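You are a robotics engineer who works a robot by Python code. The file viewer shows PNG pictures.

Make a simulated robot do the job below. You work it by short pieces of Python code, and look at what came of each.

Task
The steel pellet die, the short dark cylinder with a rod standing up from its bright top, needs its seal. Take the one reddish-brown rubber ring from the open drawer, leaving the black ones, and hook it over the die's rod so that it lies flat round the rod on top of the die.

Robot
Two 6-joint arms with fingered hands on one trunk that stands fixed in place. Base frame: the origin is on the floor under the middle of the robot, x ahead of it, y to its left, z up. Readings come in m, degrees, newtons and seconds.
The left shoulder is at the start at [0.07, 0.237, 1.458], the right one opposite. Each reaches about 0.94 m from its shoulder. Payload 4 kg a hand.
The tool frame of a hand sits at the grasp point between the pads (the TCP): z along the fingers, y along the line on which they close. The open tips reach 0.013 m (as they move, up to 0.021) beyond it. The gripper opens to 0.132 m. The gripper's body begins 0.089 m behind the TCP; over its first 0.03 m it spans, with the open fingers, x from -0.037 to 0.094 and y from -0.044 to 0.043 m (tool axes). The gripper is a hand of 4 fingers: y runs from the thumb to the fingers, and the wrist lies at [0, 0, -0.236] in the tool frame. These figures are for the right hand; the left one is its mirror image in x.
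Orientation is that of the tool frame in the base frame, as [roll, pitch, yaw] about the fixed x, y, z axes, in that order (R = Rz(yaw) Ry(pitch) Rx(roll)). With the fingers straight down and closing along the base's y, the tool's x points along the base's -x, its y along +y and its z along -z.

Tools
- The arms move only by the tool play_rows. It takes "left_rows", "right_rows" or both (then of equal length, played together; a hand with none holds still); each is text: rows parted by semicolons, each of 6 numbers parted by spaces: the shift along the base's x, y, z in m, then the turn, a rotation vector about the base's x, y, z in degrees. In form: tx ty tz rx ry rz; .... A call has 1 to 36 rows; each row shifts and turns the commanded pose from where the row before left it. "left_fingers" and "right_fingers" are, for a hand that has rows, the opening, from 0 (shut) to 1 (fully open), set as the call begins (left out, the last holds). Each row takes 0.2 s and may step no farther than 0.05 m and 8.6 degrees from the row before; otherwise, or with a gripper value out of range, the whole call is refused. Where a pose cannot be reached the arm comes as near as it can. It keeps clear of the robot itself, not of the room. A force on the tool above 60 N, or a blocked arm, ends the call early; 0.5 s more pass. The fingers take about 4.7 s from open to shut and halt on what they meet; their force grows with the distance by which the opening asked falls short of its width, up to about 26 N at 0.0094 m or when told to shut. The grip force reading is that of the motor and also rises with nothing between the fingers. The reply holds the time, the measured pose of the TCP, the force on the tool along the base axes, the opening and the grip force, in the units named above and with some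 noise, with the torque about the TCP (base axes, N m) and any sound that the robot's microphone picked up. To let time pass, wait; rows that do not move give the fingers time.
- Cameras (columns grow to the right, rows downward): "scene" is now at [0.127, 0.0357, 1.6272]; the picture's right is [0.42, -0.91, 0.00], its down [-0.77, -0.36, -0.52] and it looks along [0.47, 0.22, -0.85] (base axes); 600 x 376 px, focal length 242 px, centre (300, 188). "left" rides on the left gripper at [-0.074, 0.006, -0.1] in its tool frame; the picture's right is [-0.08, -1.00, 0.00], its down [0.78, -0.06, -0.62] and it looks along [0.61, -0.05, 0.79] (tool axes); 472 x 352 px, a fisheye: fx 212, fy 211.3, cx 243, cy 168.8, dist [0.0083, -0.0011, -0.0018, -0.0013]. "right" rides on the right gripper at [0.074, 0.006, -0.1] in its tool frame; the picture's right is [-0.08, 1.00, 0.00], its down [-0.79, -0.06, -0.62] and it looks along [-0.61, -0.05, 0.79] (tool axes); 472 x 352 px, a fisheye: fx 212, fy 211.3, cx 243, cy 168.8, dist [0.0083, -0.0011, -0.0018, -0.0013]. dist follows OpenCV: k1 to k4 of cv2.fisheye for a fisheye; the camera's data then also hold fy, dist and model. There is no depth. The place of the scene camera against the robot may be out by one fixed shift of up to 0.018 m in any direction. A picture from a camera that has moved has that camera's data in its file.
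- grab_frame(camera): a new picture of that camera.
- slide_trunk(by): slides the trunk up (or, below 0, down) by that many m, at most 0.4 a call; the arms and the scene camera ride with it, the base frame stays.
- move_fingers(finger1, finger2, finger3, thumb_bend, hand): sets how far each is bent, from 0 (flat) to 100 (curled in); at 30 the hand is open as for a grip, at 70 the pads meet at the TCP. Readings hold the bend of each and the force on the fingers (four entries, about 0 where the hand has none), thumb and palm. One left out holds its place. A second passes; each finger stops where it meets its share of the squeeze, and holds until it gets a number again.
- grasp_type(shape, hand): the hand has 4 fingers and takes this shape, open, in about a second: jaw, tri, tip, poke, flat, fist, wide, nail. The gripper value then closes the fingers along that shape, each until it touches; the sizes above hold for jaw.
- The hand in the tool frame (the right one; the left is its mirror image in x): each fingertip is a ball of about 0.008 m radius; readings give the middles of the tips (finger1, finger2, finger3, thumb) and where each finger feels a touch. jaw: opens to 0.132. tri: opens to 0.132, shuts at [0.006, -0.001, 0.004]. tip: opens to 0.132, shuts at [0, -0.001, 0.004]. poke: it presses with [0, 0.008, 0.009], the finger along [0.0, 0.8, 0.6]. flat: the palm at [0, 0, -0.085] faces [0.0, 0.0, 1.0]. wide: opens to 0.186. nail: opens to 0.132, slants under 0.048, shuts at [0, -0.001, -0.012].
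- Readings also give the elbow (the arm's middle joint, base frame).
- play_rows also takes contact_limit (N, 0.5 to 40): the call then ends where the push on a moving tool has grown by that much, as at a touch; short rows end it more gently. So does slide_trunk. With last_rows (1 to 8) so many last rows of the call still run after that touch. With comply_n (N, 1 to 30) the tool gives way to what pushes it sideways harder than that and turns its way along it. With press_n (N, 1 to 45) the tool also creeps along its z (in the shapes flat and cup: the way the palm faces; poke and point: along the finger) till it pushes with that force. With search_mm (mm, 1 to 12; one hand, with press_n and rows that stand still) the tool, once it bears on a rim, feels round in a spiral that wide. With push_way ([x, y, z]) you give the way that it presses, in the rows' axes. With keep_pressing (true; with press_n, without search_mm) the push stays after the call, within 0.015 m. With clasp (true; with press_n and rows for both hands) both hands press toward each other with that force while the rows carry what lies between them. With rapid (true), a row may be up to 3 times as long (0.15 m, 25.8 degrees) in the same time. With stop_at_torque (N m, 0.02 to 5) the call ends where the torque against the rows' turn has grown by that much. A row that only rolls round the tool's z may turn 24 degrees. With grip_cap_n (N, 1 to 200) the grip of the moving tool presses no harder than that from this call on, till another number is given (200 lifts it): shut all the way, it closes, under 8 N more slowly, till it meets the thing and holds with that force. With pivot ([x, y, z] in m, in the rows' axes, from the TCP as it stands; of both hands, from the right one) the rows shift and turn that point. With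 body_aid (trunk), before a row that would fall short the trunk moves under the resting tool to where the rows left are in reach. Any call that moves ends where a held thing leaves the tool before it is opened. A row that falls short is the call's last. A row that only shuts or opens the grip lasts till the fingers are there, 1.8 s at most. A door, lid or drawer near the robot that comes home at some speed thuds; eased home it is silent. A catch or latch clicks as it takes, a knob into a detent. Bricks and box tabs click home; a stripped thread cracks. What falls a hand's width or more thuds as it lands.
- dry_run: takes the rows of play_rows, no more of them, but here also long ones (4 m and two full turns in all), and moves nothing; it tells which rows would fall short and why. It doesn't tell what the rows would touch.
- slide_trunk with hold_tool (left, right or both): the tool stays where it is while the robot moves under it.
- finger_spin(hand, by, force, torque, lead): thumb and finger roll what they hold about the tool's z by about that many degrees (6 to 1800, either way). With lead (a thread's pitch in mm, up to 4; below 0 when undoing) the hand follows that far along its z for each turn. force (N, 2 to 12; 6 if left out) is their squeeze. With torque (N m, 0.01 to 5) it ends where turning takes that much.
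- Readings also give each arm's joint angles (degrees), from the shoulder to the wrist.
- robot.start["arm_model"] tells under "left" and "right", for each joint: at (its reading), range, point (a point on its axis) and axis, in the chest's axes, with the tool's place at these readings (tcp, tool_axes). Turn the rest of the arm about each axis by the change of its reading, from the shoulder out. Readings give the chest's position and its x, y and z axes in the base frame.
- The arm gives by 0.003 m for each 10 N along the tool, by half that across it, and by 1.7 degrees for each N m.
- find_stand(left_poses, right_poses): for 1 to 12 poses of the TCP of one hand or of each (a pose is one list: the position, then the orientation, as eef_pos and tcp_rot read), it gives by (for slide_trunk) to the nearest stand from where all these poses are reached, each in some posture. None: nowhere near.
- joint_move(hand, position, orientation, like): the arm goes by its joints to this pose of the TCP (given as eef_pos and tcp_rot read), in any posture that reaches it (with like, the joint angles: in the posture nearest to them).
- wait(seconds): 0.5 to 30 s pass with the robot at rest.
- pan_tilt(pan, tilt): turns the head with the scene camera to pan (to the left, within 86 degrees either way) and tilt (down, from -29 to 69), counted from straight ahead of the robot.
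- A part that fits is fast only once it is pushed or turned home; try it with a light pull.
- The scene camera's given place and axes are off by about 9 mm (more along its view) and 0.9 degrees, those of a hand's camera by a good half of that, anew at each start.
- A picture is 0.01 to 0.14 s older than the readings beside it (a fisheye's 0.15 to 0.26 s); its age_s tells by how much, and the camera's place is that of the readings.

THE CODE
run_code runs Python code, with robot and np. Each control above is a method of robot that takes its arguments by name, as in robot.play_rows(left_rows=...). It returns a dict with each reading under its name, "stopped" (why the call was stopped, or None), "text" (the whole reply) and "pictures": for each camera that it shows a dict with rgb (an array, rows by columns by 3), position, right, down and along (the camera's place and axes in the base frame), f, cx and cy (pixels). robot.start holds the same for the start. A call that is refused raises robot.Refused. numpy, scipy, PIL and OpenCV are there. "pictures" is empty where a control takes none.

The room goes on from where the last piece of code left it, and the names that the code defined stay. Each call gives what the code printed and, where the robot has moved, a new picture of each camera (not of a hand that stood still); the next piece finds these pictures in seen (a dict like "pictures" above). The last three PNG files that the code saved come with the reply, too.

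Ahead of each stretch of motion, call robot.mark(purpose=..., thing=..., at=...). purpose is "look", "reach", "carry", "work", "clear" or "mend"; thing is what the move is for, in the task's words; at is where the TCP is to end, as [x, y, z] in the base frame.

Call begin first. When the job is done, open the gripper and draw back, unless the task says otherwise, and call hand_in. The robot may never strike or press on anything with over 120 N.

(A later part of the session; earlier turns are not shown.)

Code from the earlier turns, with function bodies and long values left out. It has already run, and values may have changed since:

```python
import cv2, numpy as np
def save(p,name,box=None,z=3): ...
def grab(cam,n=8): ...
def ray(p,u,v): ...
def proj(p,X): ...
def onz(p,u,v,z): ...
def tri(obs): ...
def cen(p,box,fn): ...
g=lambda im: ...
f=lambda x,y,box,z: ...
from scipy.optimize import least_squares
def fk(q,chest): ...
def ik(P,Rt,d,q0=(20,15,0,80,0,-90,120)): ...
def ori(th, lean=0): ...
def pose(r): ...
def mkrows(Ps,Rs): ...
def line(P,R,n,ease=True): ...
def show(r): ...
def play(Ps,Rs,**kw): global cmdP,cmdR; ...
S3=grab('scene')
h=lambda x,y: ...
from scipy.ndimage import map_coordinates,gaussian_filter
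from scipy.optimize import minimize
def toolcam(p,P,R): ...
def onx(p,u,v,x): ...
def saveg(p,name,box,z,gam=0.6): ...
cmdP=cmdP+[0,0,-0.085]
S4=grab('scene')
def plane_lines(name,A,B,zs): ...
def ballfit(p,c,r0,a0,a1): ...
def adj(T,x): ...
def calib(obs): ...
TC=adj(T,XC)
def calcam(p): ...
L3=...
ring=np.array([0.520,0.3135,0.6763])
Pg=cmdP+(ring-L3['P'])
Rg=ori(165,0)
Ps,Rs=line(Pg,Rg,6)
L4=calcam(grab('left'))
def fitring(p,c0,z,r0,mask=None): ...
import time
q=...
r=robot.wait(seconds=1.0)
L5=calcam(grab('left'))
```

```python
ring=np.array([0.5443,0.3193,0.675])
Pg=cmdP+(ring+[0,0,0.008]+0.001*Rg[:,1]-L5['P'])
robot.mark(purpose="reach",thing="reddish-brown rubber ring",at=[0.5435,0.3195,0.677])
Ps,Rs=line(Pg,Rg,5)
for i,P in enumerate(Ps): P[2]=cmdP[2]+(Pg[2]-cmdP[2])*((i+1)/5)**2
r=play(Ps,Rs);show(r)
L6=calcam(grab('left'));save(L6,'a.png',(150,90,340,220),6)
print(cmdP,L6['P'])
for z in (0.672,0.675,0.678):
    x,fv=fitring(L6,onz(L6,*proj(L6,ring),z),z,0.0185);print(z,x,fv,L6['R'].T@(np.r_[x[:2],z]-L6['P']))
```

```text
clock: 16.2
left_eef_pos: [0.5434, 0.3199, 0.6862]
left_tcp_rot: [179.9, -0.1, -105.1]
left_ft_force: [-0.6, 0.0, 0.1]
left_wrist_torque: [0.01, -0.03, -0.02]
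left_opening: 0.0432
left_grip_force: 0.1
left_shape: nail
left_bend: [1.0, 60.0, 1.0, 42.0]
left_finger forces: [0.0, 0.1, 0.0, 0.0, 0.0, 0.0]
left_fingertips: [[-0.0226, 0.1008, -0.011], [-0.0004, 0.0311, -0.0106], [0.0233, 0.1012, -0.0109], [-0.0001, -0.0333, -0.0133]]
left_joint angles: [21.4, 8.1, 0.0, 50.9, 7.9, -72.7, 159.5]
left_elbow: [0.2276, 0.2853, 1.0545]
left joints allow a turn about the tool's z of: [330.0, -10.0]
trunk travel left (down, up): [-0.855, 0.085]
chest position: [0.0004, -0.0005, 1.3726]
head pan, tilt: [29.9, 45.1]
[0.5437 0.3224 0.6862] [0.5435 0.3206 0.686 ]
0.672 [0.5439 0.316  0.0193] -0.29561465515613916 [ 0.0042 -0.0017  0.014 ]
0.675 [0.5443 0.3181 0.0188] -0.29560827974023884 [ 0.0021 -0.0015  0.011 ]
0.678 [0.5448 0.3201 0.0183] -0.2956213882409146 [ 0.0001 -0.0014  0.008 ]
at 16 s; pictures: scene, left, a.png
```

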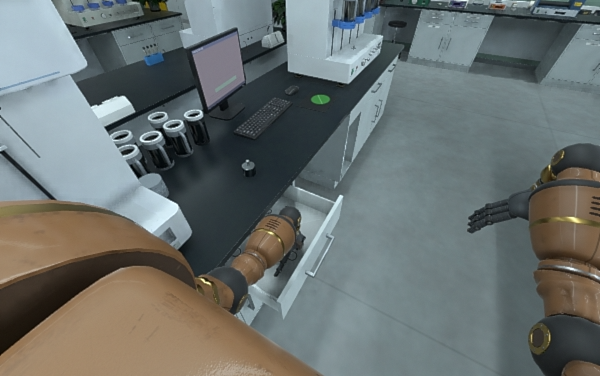

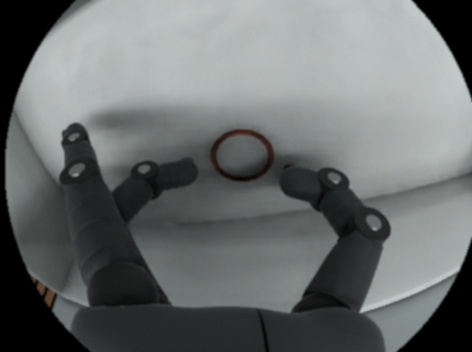

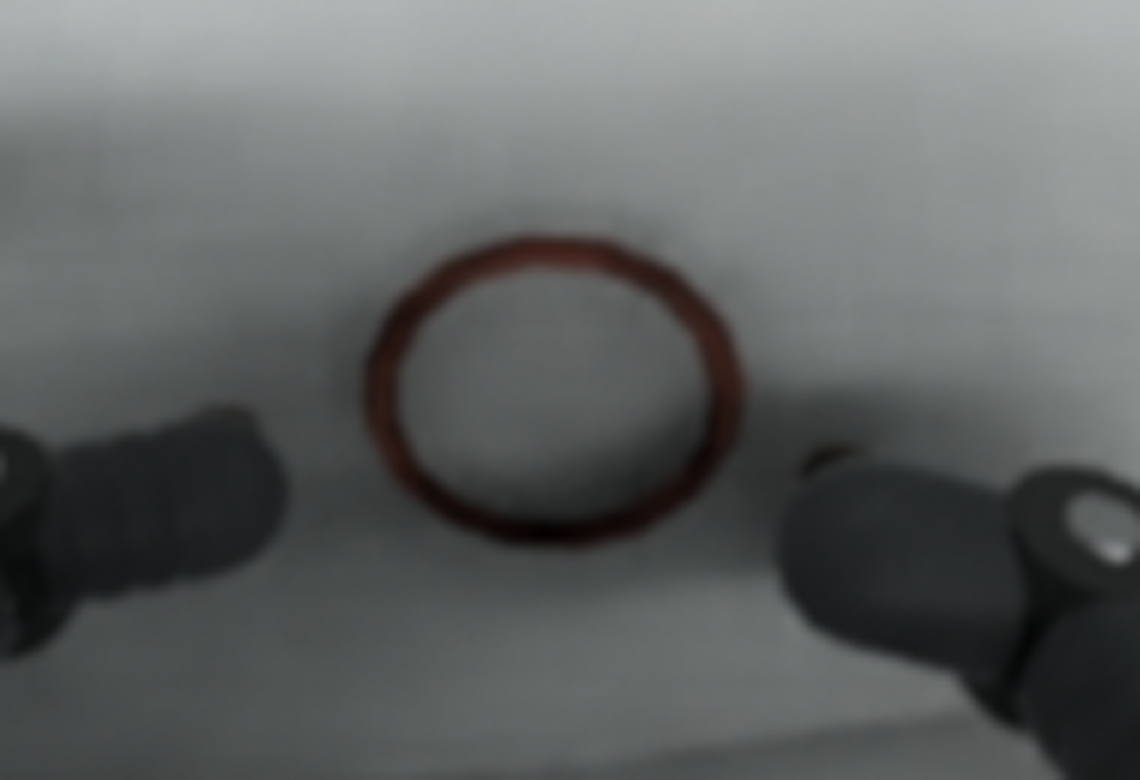

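```python
rows='0.0002 -0.0006 0 0 0 0; 0.0002 -0.0006 0 0 0 0; '+'; '.join(['0 0 0 0 0 0']*4)
r=robot.play_rows(left_rows=rows,press_n=3);show(r)
L7=calcam(grab('left'));save(L7,'a.png',(150,90,340,220),6)
print(L7['P'])
for z in (0.672,0.675,0.678):
    x,fv=fitring(L7,onz(L7,*proj(L7,ring),z),z,0.0185);print(z,x,fv,L7['R'].T@(np.r_[x[:2],z]-L7['P']))
```

```text
clock: 17.8
left_eef_pos: [0.5453, 0.3198, 0.6792]
left_tcp_rot: [179.9, 0.0, -105.1]
left_ft_force: [0.4, -0.3, 0.3]
left_mean force: [0.04, 0.3, -0.04]
left_wrist_torque: [0.0, 0.02, -0.03]
left_opening: 0.0432
left_grip_force: 0.0
left_shape: nail
left_bend: [1.0, 60.0, 1.0, 42.0]
left_finger forces: [0.0, 0.0, 0.0, 0.1, 0.0, 0.0]
left_fingertips: [[-0.0226, 0.1008, -0.011], [-0.0004, 0.0311, -0.0106], [0.0233, 0.1012, -0.0109], [-0.0001, -0.0333, -0.0133]]
left_joint angles: [22.2, 7.8, 0.0, 48.6, 7.7, -71.2, 159.4]
left_elbow: [0.2327, 0.2862, 1.0603]
left joints allow a turn about the tool's z of: [330.0, -10.0]
trunk travel left (down, up): [-0.855, 0.085]
chest position: [0.0004, -0.0005, 1.3726]
head pan, tilt: [29.9, 45.1]
[0.545  0.3183 0.6795]
0.672 [0.5438 0.3151 0.0193] -0.29741241077003877 [0.0034 0.0003 0.0075]
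0.675 [0.5443 0.3172 0.0188] -0.29740906336340867 [0.0012 0.0004 0.0045]
0.678 [0.5448 0.3194 0.0183] -0.2974179810657862 [-0.001   0.0005  0.0015]
at 18 s; pictures: scene, left, a.png
```

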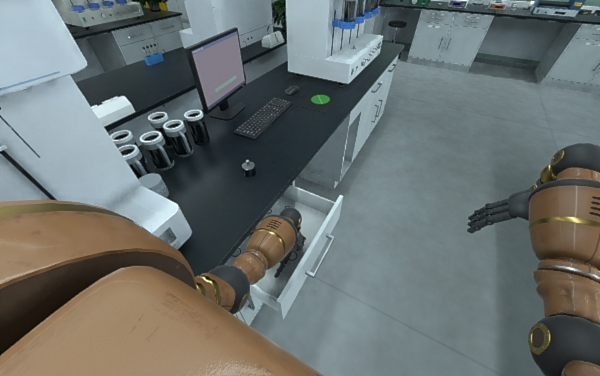

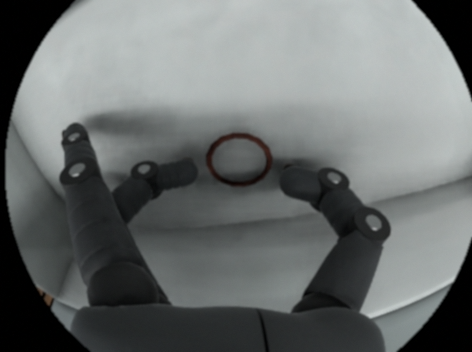

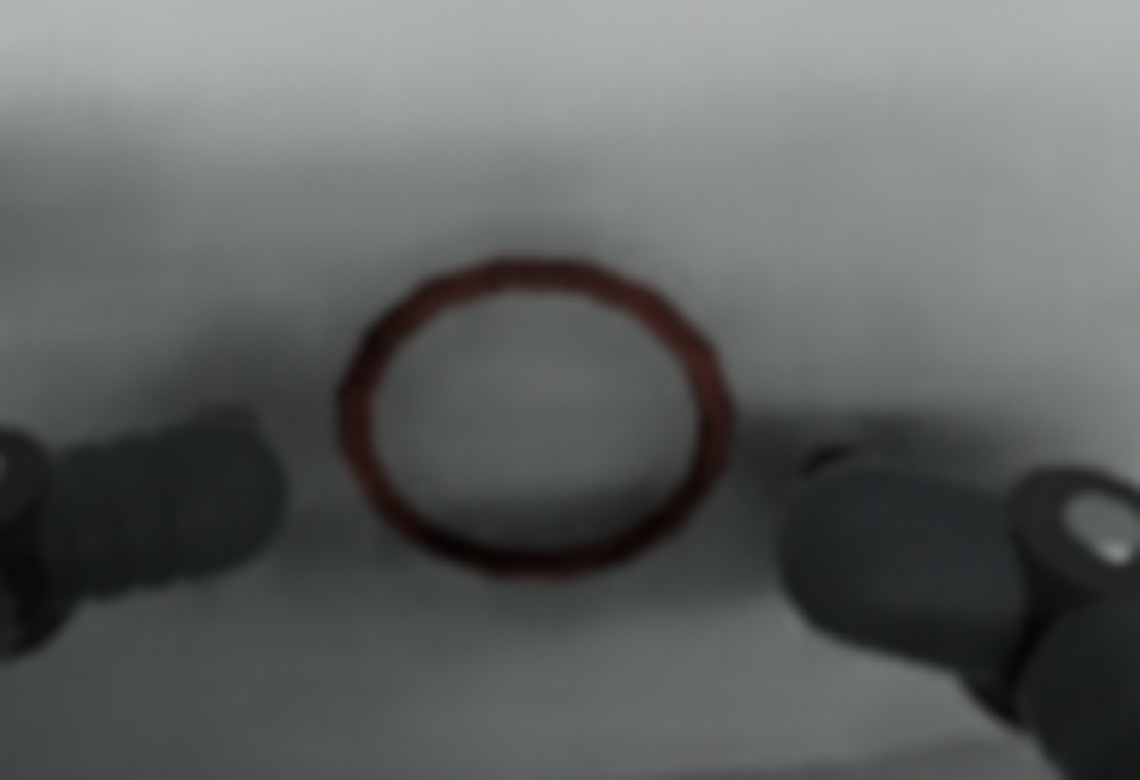

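```python
Z=lambda n:'; '.join(['0 0 0 0 0 0']*n)
r=robot.play_rows(left_rows=Z(9),press_n=3);show(r)
L8=calcam(grab('left'));save(L8,'a.png',(150,90,340,220),6)
print(L8['P'])
for z in (0.672,0.675,0.678):
    x,fv=fitring(L8,onz(L8,*proj(L8,ring),z),z,0.0185);print(z,x,fv,L8['R'].T@(np.r_[x[:2],z]-L8['P']))
```

```text
clock: 19.9
left_eef_pos: [0.5437, 0.3201, 0.6696]
left_tcp_rot: [179.9, 0.0, -105.1]
left_ft_force: [-1.3, 0.7, 4.0]
left_mean force: [-0.04, 0.01, 0.22]
left_wrist_torque: [0.02, 0.07, -0.05]
left_opening: 0.0438
left_grip_force: 0.1
left_shape: nail
left_bend: [1.0, 60.0, 1.0, 42.0]
left_finger forces: [0.0, 3.0, 0.0, 0.0, 0.4, 0.0]
left_fingertips: [[-0.0226, 0.1008, -0.011], [-0.0004, 0.0311, -0.0106], [0.0233, 0.1012, -0.0109], [-0.0001, -0.0333, -0.0133]]
left_touch: [-, [0.0003, 0.0272, -0.0035], -, [0.0002, -0.0322, -0.0024]]
left_joint angles: [23.4, 7.7, 0.0, 44.9, 7.6, -68.8, 159.0]
left_elbow: [0.2431, 0.284, 1.0562]
left joints allow a turn about the tool's z of: [330.0, -10.0]
trunk travel left (down, up): [-0.855, 0.085]
chest position: [-0.0001, -0.0003, 1.3725]
head pan, tilt: [29.9, 45.1]
[0.5428 0.3195 0.669 ]
0.672 [0.5426 0.3166 0.0192] -0.314979954658346 [ 0.0029 -0.0005 -0.003 ]
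0.675 [0.5431 0.3189 0.0186] -0.314980869262785 [ 0.0005 -0.0004 -0.006 ]
0.678 [0.5436 0.3213 0.018 ] -0.3149782614678895 [-0.0019 -0.0002 -0.009 ]
at 20 s; pictures: scene, left, a.png
```

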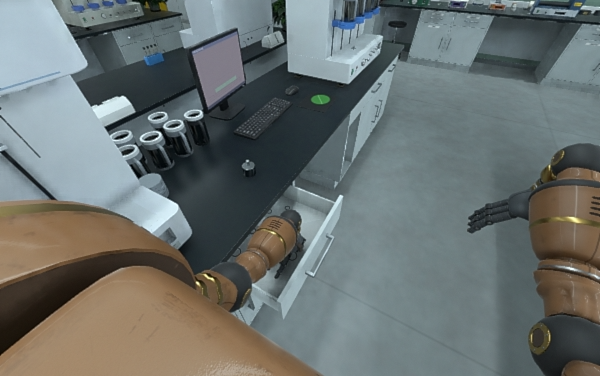

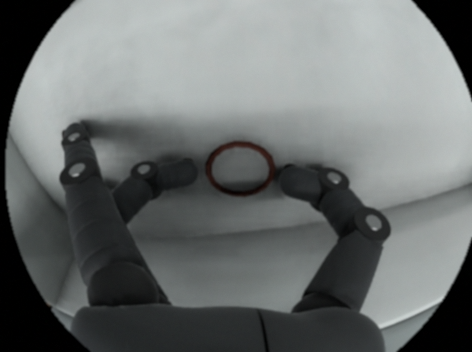

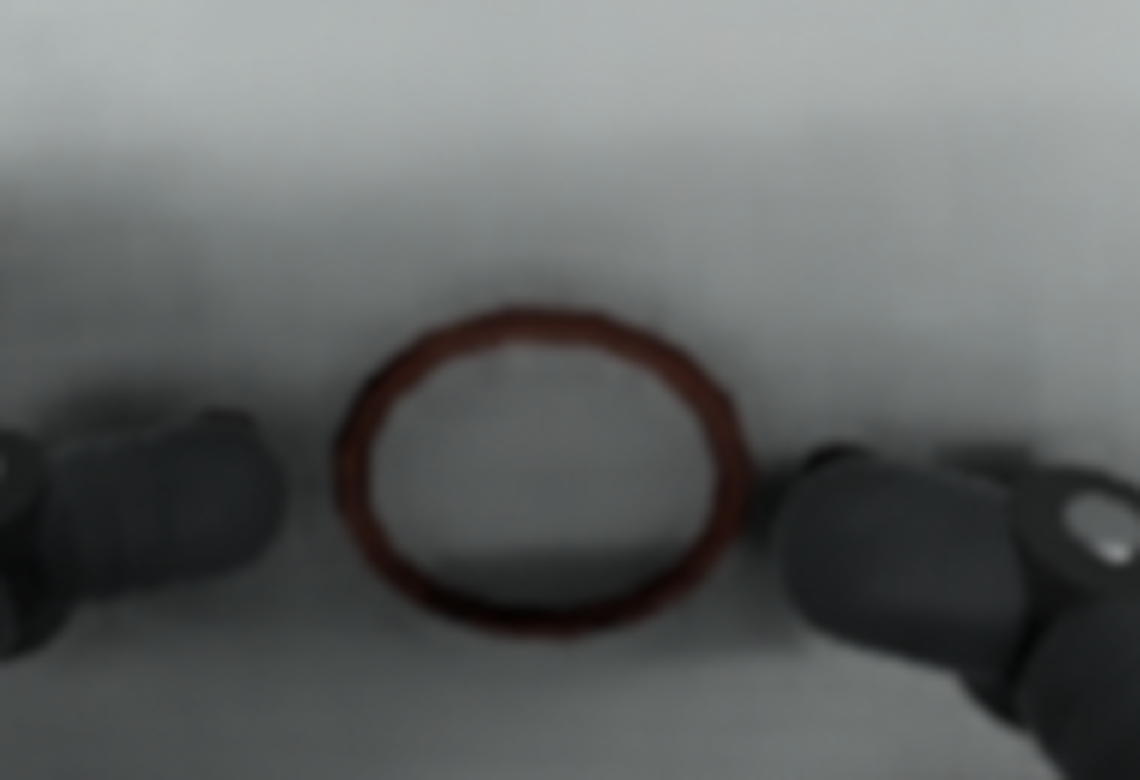

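```python
r=robot.play_rows(left_rows=Z(8),press_n=3,left_fingers=0.17,grip_cap_n=5);show(r)
L9=calcam(grab('left'));save(L9,'a.png',(150,90,340,220),6)
```

```text
clock: 22.6
left_eef_pos: [0.5436, 0.3185, 0.6691]
left_tcp_rot: [179.8, -0.1, -105.1]
left_ft_force: [0.2, -1.1, 0.9]
left_mean force: [-0.68, 0.4, 3.96]
left_wrist_torque: [0.04, 0.01, 0.01]
left_opening: 0.0179
left_grip_force: 0.8
left_shape: nail
left_bend: [3.0, 71.0, 4.0, 51.0]
left_finger forces: [0.1, 0.9, 0.1, 0.0, 2.3, 0.1]
left_fingertips: [[-0.0235, 0.1008, -0.0083], [0.001, 0.0149, -0.0111], [0.0229, 0.1001, -0.0091], [0.0004, -0.0224, -0.0135]]
left_touch: [-, [0.0003, 0.009, -0.0078], -, [-0.0012, -0.0154, -0.0057]]
left_joint angles: [23.3, 7.7, 0.0, 45.4, 7.6, -69.2, 159.1]
left_elbow: [0.242, 0.2878, 1.0593]
left joints allow a turn about the tool's z of: [330.0, -10.0]
trunk travel left (down, up): [-0.855, 0.085]
chest position: [0.0003, -0.0003, 1.3724]
head pan, tilt: [29.9, 45.1]
at 23 s; pictures: scene, left, a.png
```

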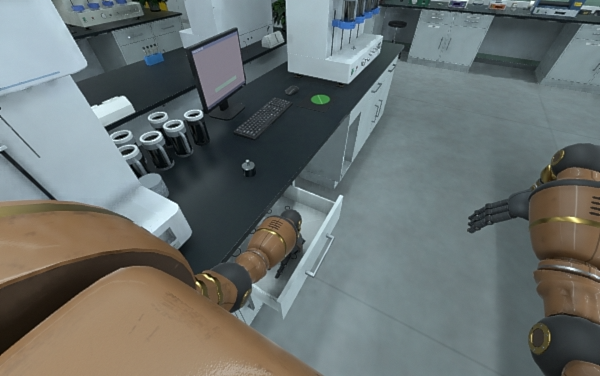

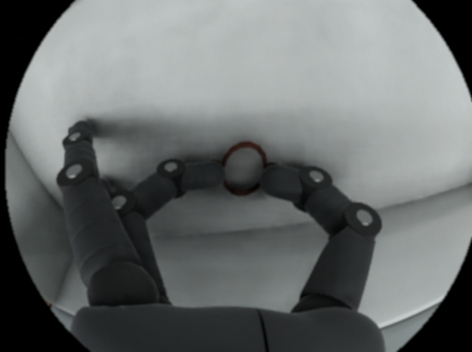

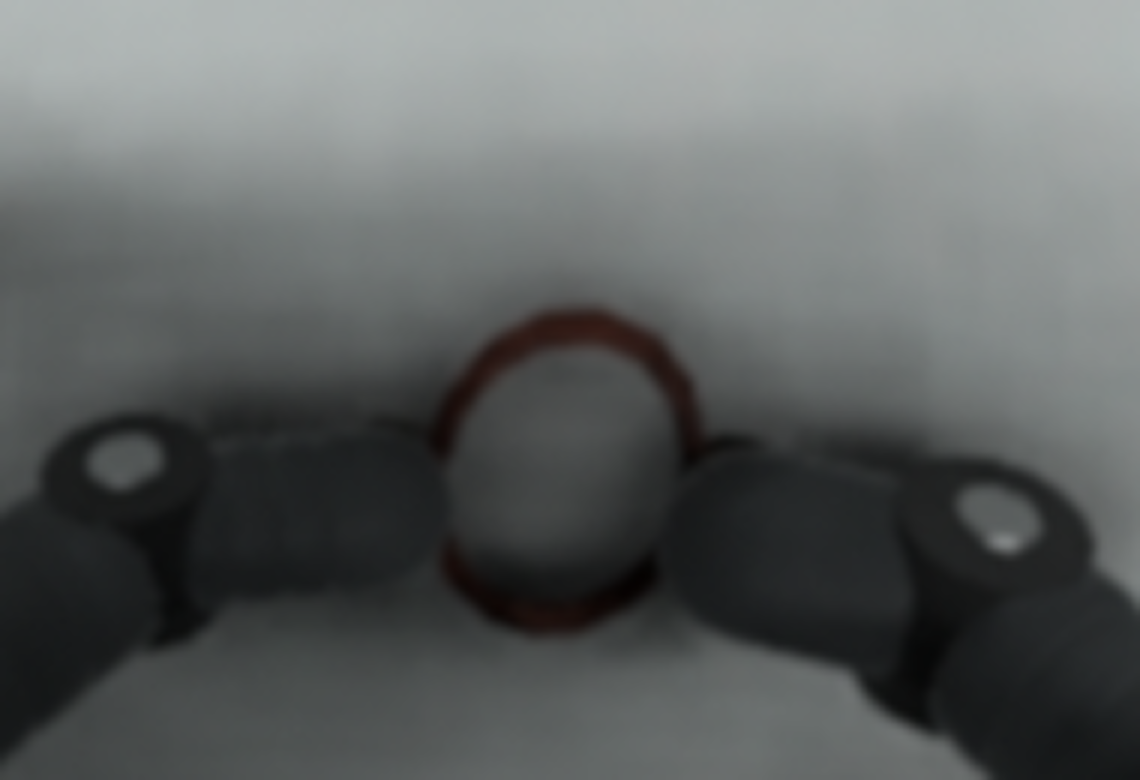

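```python
robot.mark(purpose="carry",thing="reddish-brown rubber ring",at=[0.5436,0.3185,0.709])
r=robot.play_rows(left_rows='0 0 0.004 0 0 0; '+'; '.join(['0 0 0.008 0 0 0']*4)+'; 0 0 0.004 0 0 0');show(r)
L10=calcam(grab('left'));save(L10,'a.png',(150,90,340,220),6)
# die from the scene camera, two trunk heights
o3=lambda x,y:f(x,y,(225,160),16);o4=lambda x,y:f(x,y,(225,145),16)
print('rod top',tri([(S3,*o3(405,257)),(S4,*o4(360,255))]))
print('die top',tri([(S3,*o3(420,326)),(S4,*o4(373,330))]))
for z in (0.84,0.85,0.86): print(z,'base',onz(S4,*o4(395,445),z))
for z in (0.89,0.9,0.91): print(z,'top',onz(S4,*o4(373,330),z),np.linalg.norm(onz(S4,*o4(267,337),z)-onz(S4,*o4(478,322),z)))
for z in (0.92,0.93,0.94): print(z,'rod',onz(S4,*o4(360,255),z))
print('ring by scene',onz(S4,220+326/5-.5,180+486/5-.5,0.675))
```

```text
clock: 24.3
left_eef_pos: [0.5449, 0.3186, 0.7102]
left_tcp_rot: [179.9, -0.1, -105.1]
left_ft_force: [0.2, 0.9, -0.2]
left_wrist_torque: [0.0, -0.02, 0.01]
left_opening: 0.0174
left_grip_force: 0.3
left_shape: nail
left_bend: [6.0, 71.0, 3.0, 51.0]
left_finger forces: [0.0, 0.8, 0.0, 0.0, 0.8, 0.0]
left_fingertips: [[-0.0237, 0.0973, -0.0075], [-0.0009, 0.0141, -0.0097], [0.0232, 0.1015, -0.0109], [0.0009, -0.0218, -0.012]]
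left_touch: [-, [-0.0002, 0.0102, -0.0028], -, [0.0003, -0.0151, -0.0036]]
left_joint angles: [19.7, 8.4, 0.0, 57.8, 8.1, -77.8, 160.3]
left_elbow: [0.2156, 0.2875, 1.0477]
left joints allow a turn about the tool's z of: [330.0, -10.0]
trunk travel left (down, up): [-0.855, 0.085]
chest position: [0.0003, -0.0001, 1.3724]
head pan, tilt: [29.9, 45.1]
rod top (array([0.7172, 0.6399, 0.9299]), [array([ 0.1, -0. ]), array([-0.,  0.])])
die top (array([0.7104, 0.6331, 0.9123]), [array([-0., -0.]), array([ 0.1, -0. ])])
0.84 base [0.7367 0.6604 0.84  ]
0.85 base [0.7284 0.652  0.85  ]
0.86 base [0.7202 0.6436 0.86  ]
0.89 top [0.7298 0.6532 0.89  ] 0.05671894709727831
0.9 top [0.721  0.6442 0.9   ] 0.055877544529450374
0.91 top [0.7123 0.6353 0.91  ] 0.05503614196162252
0.92 rod [0.7263 0.6489 0.92  ]
0.93 rod [0.7172 0.6397 0.93  ]
0.94 rod [0.7081 0.6304 0.94  ]
ring by scene [0.4654 0.3063 0.675 ]
at 24 s; pictures: scene, left, a.png
```

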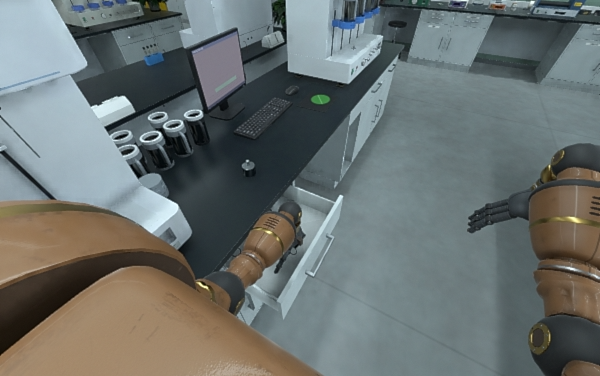

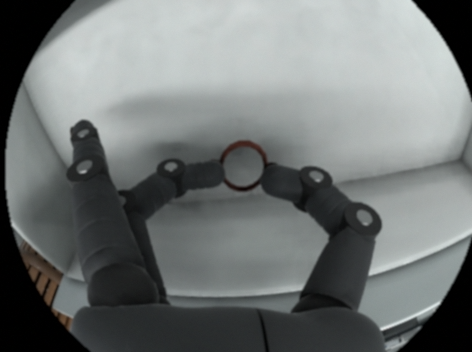

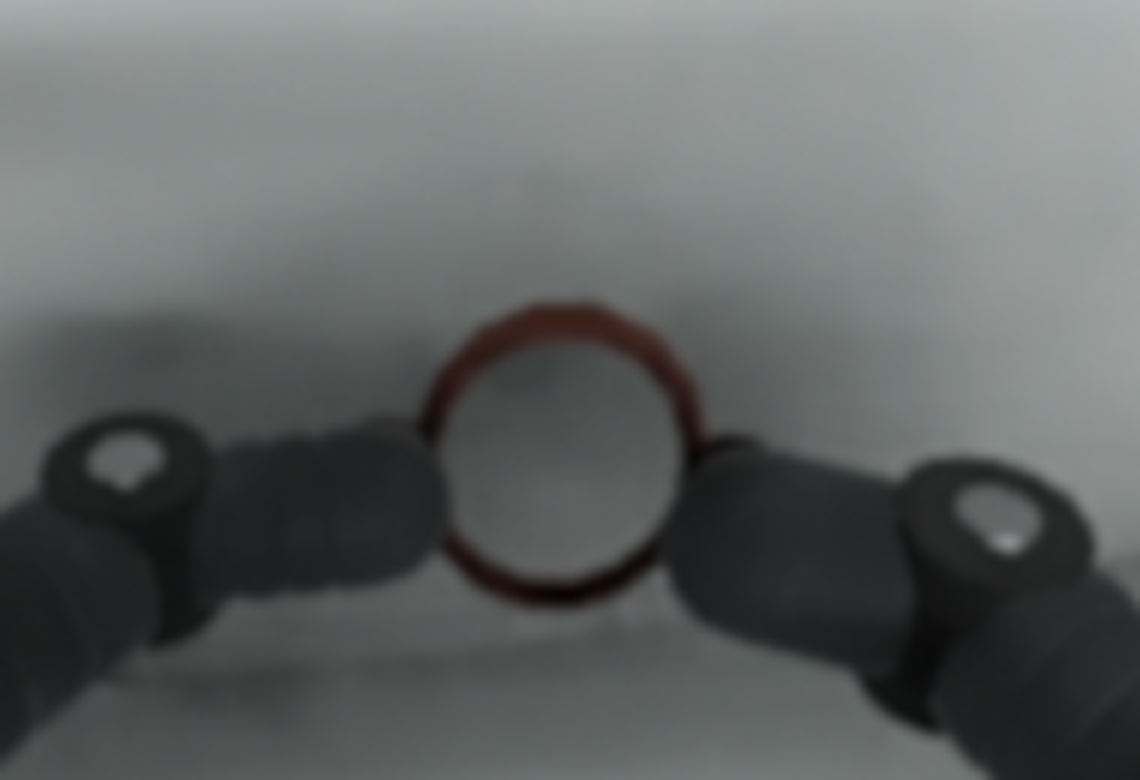

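```python
print('vessel',onz(S4,200,143,0.85),onz(S4,182,157,0.85),'keyboard',onz(S4,253,138,0.85),'instr',onz(S4,193,228,0.85))
die=np.array([0.712,0.638,0.90])
for d_ in (0.2,0.25,0.3):
    for l in (18,20,23): print(d_,l,ik(die,ori(122,l),d_)[:2],ik(die+[0,0,.05],ori(122,l),d_)[:2])
cmdP,cmdR=np.array([0.5449,0.3186,0.7102]),ori(165,0)
B=[cmdP,np.array([0.545,0.319,0.98]),np.array([0.55,0.36,1.0]),np.array([0.655,0.60,0.97])]
n=22;Ps=[];Rs=[]
tt=np.linspace(0,1,400);C=np.array([(1-t)**3*B[0]+3*t*(1-t)**2*B[1]+3*t*t*(1-t)*B[2]+t**3*B[3] for t in tt])
sl=np.r_[0,np.cumsum(np.linalg.norm(np.diff(C,axis=0),axis=1))];sl/=sl[-1]
for i in range(1,n+1):
    t=i/n;s_=0.3*t+0.7*(3*t*t-2*t**3)
    Ps.append(np.array([np.interp(s_,sl,C[:,j]) for j in range(3)]))
    k=np.clip((s_-0.25)/0.75,0,1);k=0.5*k+0.5*(3*k*k-2*k**3)
    Rs.append(ori(165-43*k,20*k))
for P,R in list(zip(Ps,Rs))[::2]:print(P,P+R@[-0.023,0.108,-0.005])
d=robot.dry_run(left_rows=mkrows(Ps,Rs));print(d['text'])
if d['text'].startswith('every row'):
    robot.mark(purpose="carry",thing="reddish-brown rubber ring",at=[0.655,0.60,0.97])
    r=play(Ps,Rs);show(r)
    L11=calcam(grab('left'));save(L11,'a.png',None,2.5)
```

```text
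vessel [0.7823 1.0124 0.85  ] [0.6557 0.9997 0.85  ] keyboard [0.954  0.8054 0.85  ] instr [0.3895 0.6375 0.85  ]
0.2 18 (array([ 62.7,  32.1,   0. ,  25.2,  13.1, -73.5,  93.4]), np.float64(0.0)) (array([ 62.8,  33.1,   0. ,  32.9,  13.3, -81.5,  94.3]), np.float64(0.0))
0.2 20 (array([ 58.1,  32.6,   0. ,  32.4,  14.9, -74.6,  95. ]), np.float64(0.0)) (array([ 59.3,  33.7,   0. ,  38.4,  14.8, -81.7,  95.6]), np.float64(0.0))
0.2 23 (array([ 53.1,  33.3,   0. ,  39.9,  16.6, -74.5,  97.1]), np.float64(0.0)) (array([ 54.9,  34.4,   0. ,  44.9,  16.6, -81.2,  97.5]), np.float64(0.0))
0.25 18 (array([ 62.8,  33.1,   0. ,  32.9,  13.3, -81.5,  94.3]), np.float64(0.0)) (array([ 65.8,  33.7,   0. ,  36.2,  12.3, -87.3,  94.2]), np.float64(0.0))
0.25 20 (array([ 59.3,  33.7,   0. ,  38.4,  14.8, -81.7,  95.6]), np.float64(0.0)) (array([ 62.5,  34.2,   0. ,  41.3,  13.9, -87.5,  95.4]), np.float64(0.0))
0.25 23 (array([ 54.9,  34.4,   0. ,  44.9,  16.6, -81.2,  97.5]), np.float64(0.0)) (array([ 58.3,  35.1,   0. ,  47.5,  15.7, -86.9,  97.2]), np.float64(0.0))
0.3 18 (array([ 65.8,  33.7,   0. ,  36.2,  12.3, -87.3,  94.2]), np.float64(0.0)) (array([ 70.4,  33.8,   0. ,  36.7,  10.3, -91.9,  93.5]), np.float64(0.0))
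0.3 20 (array([ 62.5,  34.2,   0. ,  41.3,  13.9, -87.5,  95.4]), np.float64(0.0)) (array([ 67.2,  34.4,   0. ,  41.8,  12. , -92.1,  94.6]), np.float64(0.0))
0.3 23 (array([ 58.3,  35.1,   0. ,  47.5,  15.7, -86.9,  97.2]), np.float64(0.0)) (array([ 63. ,  35.2,   0. ,  48.1,  14. , -91.7,  96.3]), np.float64(0.0))
[0.5449 0.3186 0.7193] [0.4465 0.3688 0.7243]
[0.545  0.319  0.7492] [0.4466 0.3692 0.7542]
[0.5453 0.3205 0.7919] [0.4469 0.3707 0.7969]
[0.5463 0.325  0.8442] [0.4483 0.3759 0.8492]
[0.5499 0.3375 0.9015] [0.4565 0.3964 0.9075]
[0.5606 0.3696 0.9526] [0.4755 0.4396 0.96  ]
[0.5806 0.4226 0.9763] [0.5064 0.504  0.9852]
[0.6026 0.477  0.9804] [0.5402 0.5676 0.9907]
[0.6228 0.5253 0.978 ] [0.5706 0.6221 0.9894]
[0.6395 0.5644 0.9742] [0.5945 0.6646 0.9863]
[0.6514 0.5917 0.971 ] [0.6101 0.6935 0.9835]
every row is in reach
left fingertips at the last pose, as now bent (base frame): [[0.619, 0.694, 0.985], [0.643, 0.612, 0.98], [0.579, 0.673, 0.973], [0.662, 0.58, 0.982]]
clock: 29.2
left_eef_pos: [0.6566, 0.6026, 0.9715]
left_tcp_rot: [-179.9, 19.9, -148.1]
left_ft_force: [0.1, -0.3, -0.7]
left_wrist_torque: [-0.02, -0.04, 0.03]
left_opening: 0.0171
left_grip_force: 0.6
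left_shape: nail
left_bend: [6.0, 71.0, 3.0, 51.0]
left_finger forces: [0.0, 0.8, 0.1, 0.0, 0.8, 0.0]
left_fingertips: [[-0.0237, 0.0973, -0.0075], [-0.0009, 0.0141, -0.0097], [0.0232, 0.1015, -0.0109], [0.0009, -0.0218, -0.012]]
left_touch: [-, [-0.0002, 0.0105, -0.0023], -, [-0.0004, -0.015, -0.003]]
left_joint angles: [35.9, 35.8, 0.0, 60.8, 23.8, -81.8, 104.9]
left_elbow: [0.2683, 0.4453, 1.1541]
left joints allow a turn about the tool's z of: [270.0, -60.0]
trunk travel left (down, up): [-0.855, 0.085]
chest position: [0.0004, -0.0001, 1.3725]
head pan, tilt: [29.9, 45.1]
at 29 s; pictures: scene, left, a.png
```

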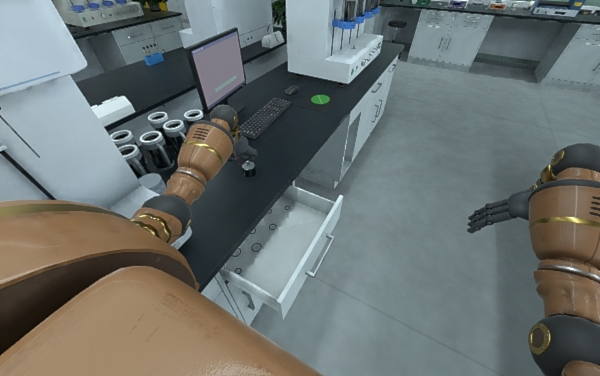

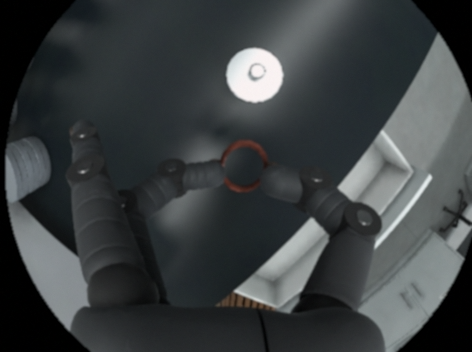

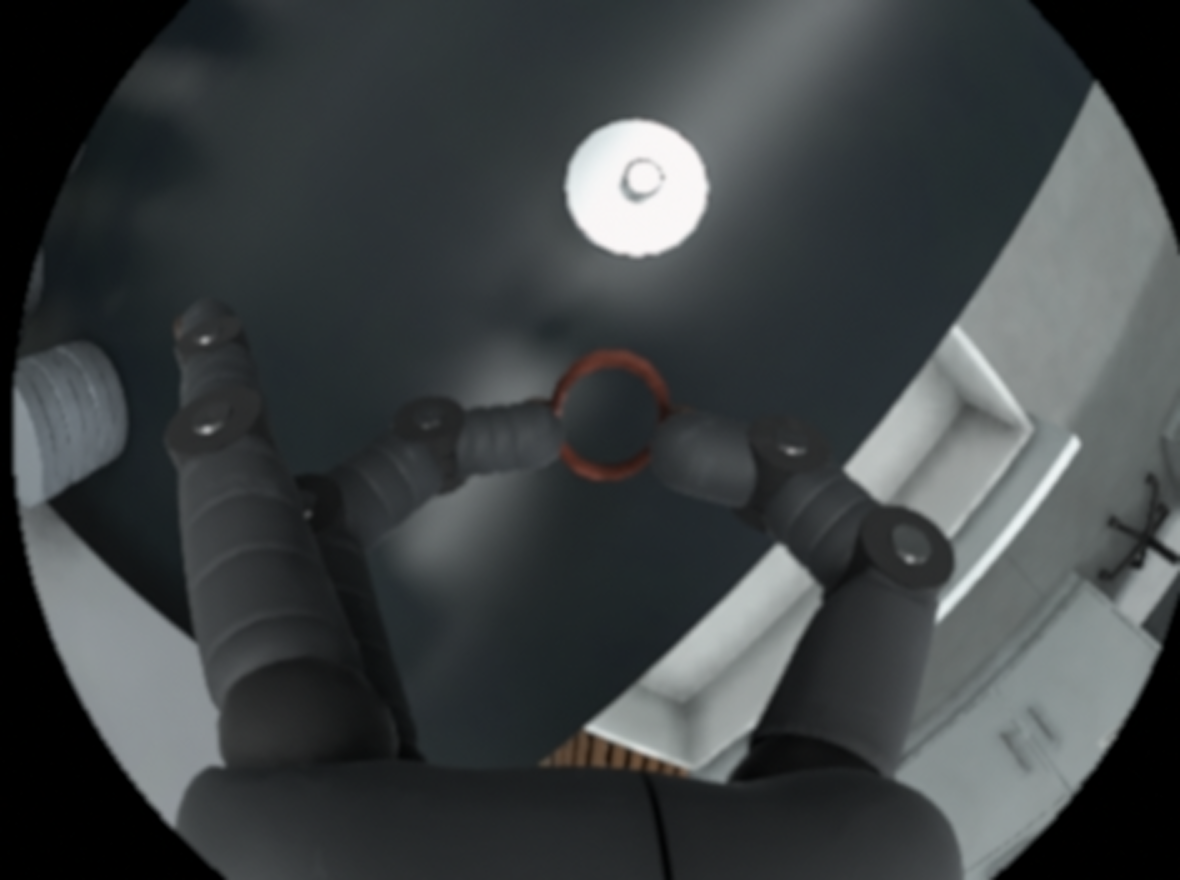

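```python
def fitdisc(p,c,r0,z,sign=-1,w=5,angs=None):
    G=gaussian_filter(p['rgbf'].mean(2),0.5);pts=[]
    for a in np.radians(np.arange(0,360,8) if angs is None else angs):
        t=np.linspace(r0-w,r0+w,101);u=c[0]+t*np.cos(a);v=c[1]+t*np.sin(a)
        g=sign*np.gradient(map_coordinates(G,[v,u],order=3));i=np.argmax(g);pts.append(onz(p,u[i],v[i],z)[:2])
    pts=np.array(pts);s=least_squares(lambda x:np.linalg.norm(pts-x[:2],axis=1)-x[2],np.r_[pts.mean(0),0.025],loss='soft_l1',f_scale=0.0003)
    return s.x,np.std(s.fun)
print(L11['P'],L11['position'],cmdP)
for z in (0.89,0.9,0.91):print(z,fitdisc(L11,h(637,187),28,z))
for z in (0.92,0.93):print(z,onz(L11,*h(644,177),z),np.linalg.norm(onz(L11,*h(626,177),z)-onz(L11,*h(662,177),z)))
print(tri([(L11,*h(637,187)),(S4,*o4(373,330))]),tri([(L11,*h(644,177)),(S4,*o4(360,255))]))
TT=dict(TC);TT['rgbf']=L11['rgbf']
for n,uv in [('far',(611,357)),('near',(605,474)),('l',(558,410)),('r',(665,412)),('mid',(609,418))]: print(n,onz(TT,*h(*uv),-0.002))
save(L11,'a.png',(190,35,310,205),6)
```

```text
[0.655  0.6013 0.9701] [0.6842 0.6246 1.0926] [0.655 0.6   0.97 ]
0.89 (array([0.7154, 0.6267, 0.0267]), np.float64(0.00014946112355225332))
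0.9 (array([0.7138, 0.6266, 0.0254]), np.float64(0.00014208308159815563))
0.91 (array([0.7123, 0.6265, 0.0241]), np.float64(0.00013470527081807708))
0.92 [0.7147 0.6267 0.92  ] 0.011520095600174262
0.93 [0.713  0.6266 0.93  ] 0.010852716508674979
(array([0.7091, 0.6282, 0.9163]), [array([-3.2,  0.8]), array([ 0.6, -0.2])]) (array([0.709 , 0.6279, 0.9413]), [array([-3.3,  0.8]), array([ 0.6, -0.2])])
far [-0.0168 -0.0013 -0.002 ]
near [ 0.0187 -0.0027 -0.002 ]
l [-0.0012  0.01   -0.002 ]
r [-0.0027 -0.0154 -0.002 ]
mid [ 0.0002 -0.0022 -0.002 ]
at 29 s; pictures: a.png
```

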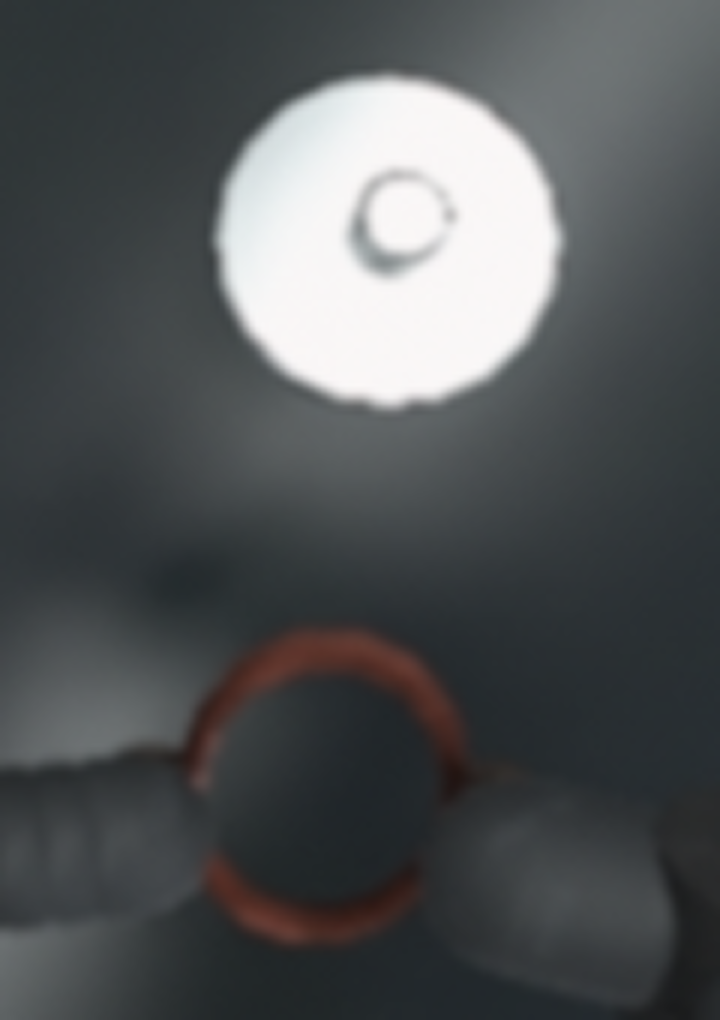

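```python
rc=np.array([0.0005,-0.0027,-0.003])
Rp=ori(122,17);Pp=np.array([0.7133,0.6266,0.958])-Rp@rc
print(ik(Pp,Rp,0.25),ik(Pp-[0,0,0.06],Rp,0.25))
robot.mark(purpose="carry",thing="reddish-brown rubber ring",at=[float(v) for v in Pp])
r=robot.slide_trunk(by=-0.165,hold_tool='left');show(r)
if not r['stopped']:
    cmdP,cmdR=pose(r)
    Ps,Rs=line(Pp,Rp,6)
    r=play(Ps,Rs);show(r)
    L12=calcam(grab('left'));save(L12,'a.png',(170,70,320,220),6);print(cmdP,L12['P'])
```

```text
(array([ 66.6,  33. ,   0. ,  36.1,  11.6, -88.9,  94.6]), np.float64(0.0), array([0.3579, 0.4326, 1.1174])) (array([ 63.1,  32.4,   0. ,  32.3,  12.8, -81.9,  94.7]), np.float64(0.0), array([0.3537, 0.4293, 1.099 ]))
clock: 32.1
left_eef_pos: [0.6558, 0.602, 0.972]
left_tcp_rot: [-179.9, 20.0, -148.0]
left_ft_force: [0.3, 0.1, 0.1]
left_wrist_torque: [-0.01, 0.0, -0.01]
left_opening: 0.0171
left_grip_force: 0.2
left_shape: nail
left_bend: [6.0, 71.0, 3.0, 51.0]
left_finger forces: [0.1, 0.9, 0.0, 0.0, 0.8, 0.0]
left_fingertips: [[-0.0237, 0.0973, -0.0075], [-0.0009, 0.0141, -0.0097], [0.0232, 0.1015, -0.0109], [0.0009, -0.0218, -0.012]]
left_touch: [-, [-0.0001, 0.0102, -0.0036], -, [-0.0001, -0.0149, -0.0025]]
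left_joint angles: [47.2, 39.8, 0.0, 69.9, 24.6, -101.4, 105.0]
left_elbow: [0.2941, 0.4679, 1.0461]
trunk travel left (down, up): [-0.69, 0.25]
chest position: [0.0007, -0.0002, 1.2078]
head pan, tilt: [29.9, 45.1]
clock: 33.7
left_eef_pos: [0.7135, 0.6303, 0.9563]
left_tcp_rot: [-180.0, 17.0, -148.0]
left_ft_force: [0.0, 0.5, 0.1]
left_wrist_torque: [-0.02, 0.02, -0.01]
left_opening: 0.0171
left_grip_force: 0.9
left_shape: nail
left_bend: [6.0, 71.0, 3.0, 51.0]
left_finger forces: [0.0, 0.8, 0.0, 0.0, 0.7, 0.0]
left_fingertips: [[-0.0237, 0.0973, -0.0075], [-0.0009, 0.0141, -0.0097], [0.0232, 0.1015, -0.0109], [0.0009, -0.0218, -0.012]]
left_touch: [-, [0.0, 0.0097, -0.0029], -, [-0.0003, -0.0147, -0.0032]]
left_joint angles: [66.6, 33.2, 0.0, 36.4, 11.7, -89.1, 94.7]
left_elbow: [0.357, 0.4334, 1.118]
left joints allow a turn about the tool's z of: [260.0, -70.0]
trunk travel left (down, up): [-0.69, 0.25]
chest position: [0.0006, -0.0002, 1.2079]
head pan, tilt: [29.9, 45.1]
[0.713  0.6296 0.9553] [0.7116 0.6288 0.9555]
at 34 s; pictures: scene, right, left, a.png
```

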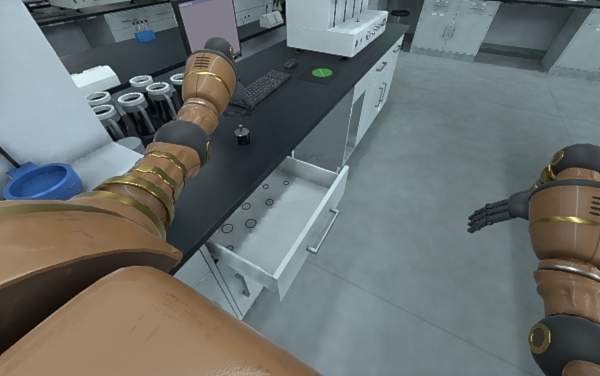

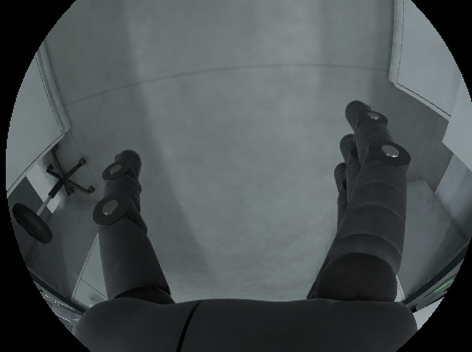

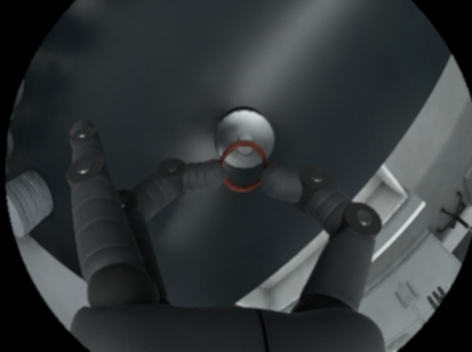

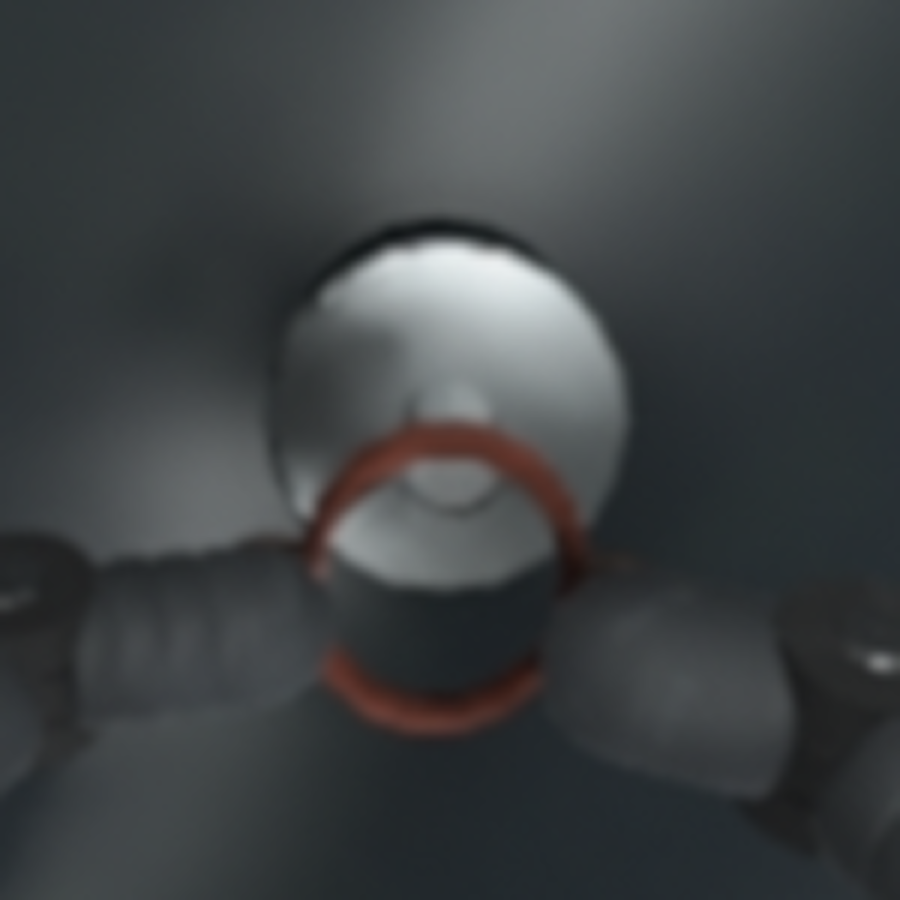

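```python
o12=lambda x,y:f(x,y,(170,70),6);o11=lambda x,y:f(x,y,(190,35),6)
angs=np.r_[np.arange(-170,25,8),np.arange(65,120,8)]
for z in (0.885,0.895,0.905):print(z,fitdisc(L11,h(637,187),28,z),fitdisc(L12,o12(450,415),29.5,z,w=3,angs=angs))
print('rod top',tri([(L11,*o11(405,214)),(L12,*o12(454,466))]))
print('disc',tri([(L11,*o11(388,240)),(L12,*o12(450,415))]))
print('ring centre',L12['P']+L12['R']@rc)
S6=grab('scene');save(S6,'a.png',(210,90,275,155),14)
```

```text
0.885 (array([0.7161, 0.6268, 0.0274]), np.float64(0.00015315023483026752)) (array([0.7135, 0.6241, 0.0276]), np.float64(0.0003628978017409391))
0.895 (array([0.7146, 0.6266, 0.026 ]), np.float64(0.000145772073639041)) (array([0.7152, 0.6257, 0.0262]), np.float64(0.0003434284791390613))
0.905 (array([0.7131, 0.6265, 0.0247]), np.float64(0.00013839414818480516)) (array([0.7169, 0.6273, 0.0248]), np.float64(0.0003239816462571346))
rod top (array([0.715 , 0.6262, 0.9203]), [array([0.8, 0.1]), array([-0.8, -0.1])])
disc (array([0.7152, 0.6261, 0.8914]), [array([0.9, 0.1]), array([-0.9, -0.1])])
ring centre [0.7119 0.6258 0.9582]
at 34 s; pictures: a.png
```

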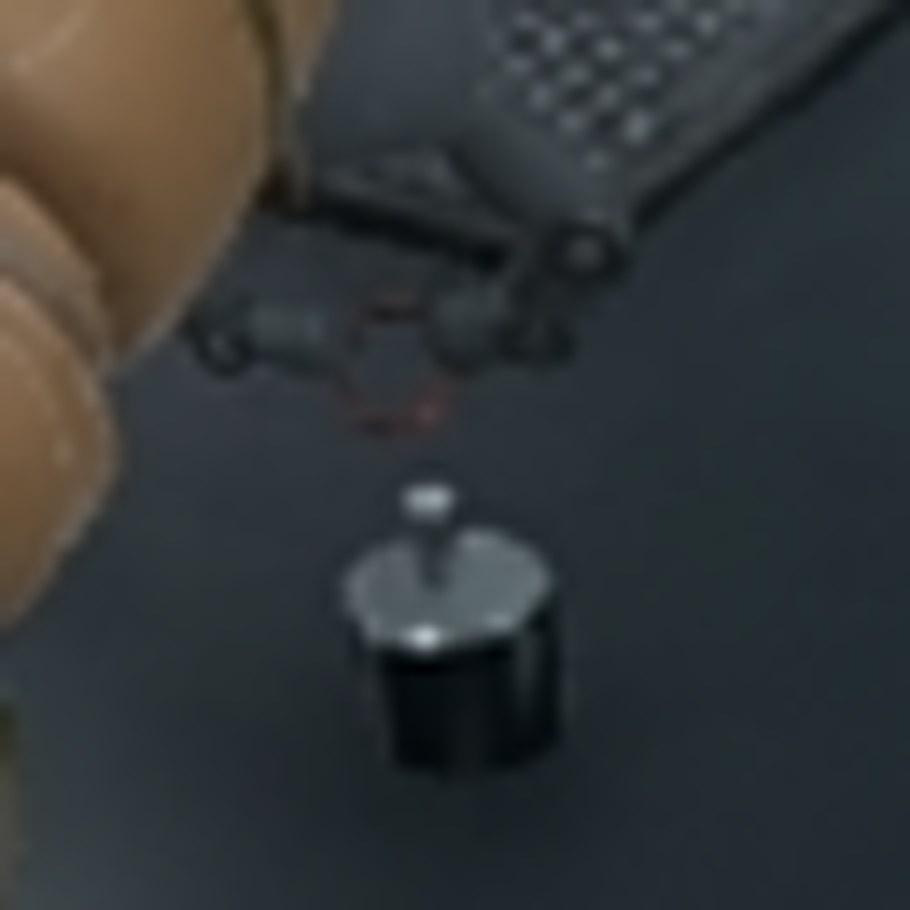

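```python
dl=np.array([0.7148,0.6255,0.9015])-(L12['P']+L12['R']@rc)
Pp=cmdP+dl
robot.mark(purpose="carry",thing="reddish-brown rubber ring",at=[float(v) for v in Pp])
n=10;Ps=[cmdP+np.r_[dl[:2]*min(1,i/3),dl[2]*i/n] for i in range(1,n+1)];Rs=[cmdR]*n
r=play(Ps,Rs,contact_limit=2.5);show(r)
L13=calcam(grab('left'));save(L13,'a.png',(170,90,320,240),6);print(cmdP,L13['P'],L13['P']+L13['R']@rc)
S7=grab('scene');save(S7,'b.png',(210,90,275,155),14)
```

```text
clock: 36.0
left_eef_pos: [0.7153, 0.63, 0.9047]
left_tcp_rot: [179.9, 17.0, -148.0]
left_ft_force: [0.1, -0.4, 0.3]
left_wrist_torque: [-0.01, 0.01, -0.01]
left_opening: 0.0207
left_grip_force: 0.0
left_shape: nail
left_bend: [2.0, 69.0, 2.0, 52.0]
left_finger forces: [0.1, 0.0, 0.0, 0.0, 0.2, 0.0]
left_fingertips: [[-0.0227, 0.1005, -0.0103], [0.0001, 0.0189, -0.0102], [0.0237, 0.1023, -0.0114], [-0.0001, -0.0209, -0.0129]]
left_joint angles: [64.3, 32.4, 0.0, 32.1, 12.2, -82.7, 94.7]
left_elbow: [0.3552, 0.4285, 1.1026]
left joints allow a turn about the tool's z of: [260.0, -70.0]
trunk travel left (down, up): [-0.691, 0.249]
chest position: [0.0007, -0.0002, 1.2079]
head pan, tilt: [29.9, 45.1]
stopped in row 9 (left hand): the held thing left the tool; the commanded pose is now the measured one
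[0.7153 0.63   0.9047] [0.7157 0.629  0.9059] [0.716  0.626  0.9086]
at 36 s; pictures: scene, left, a.png, b.png
```

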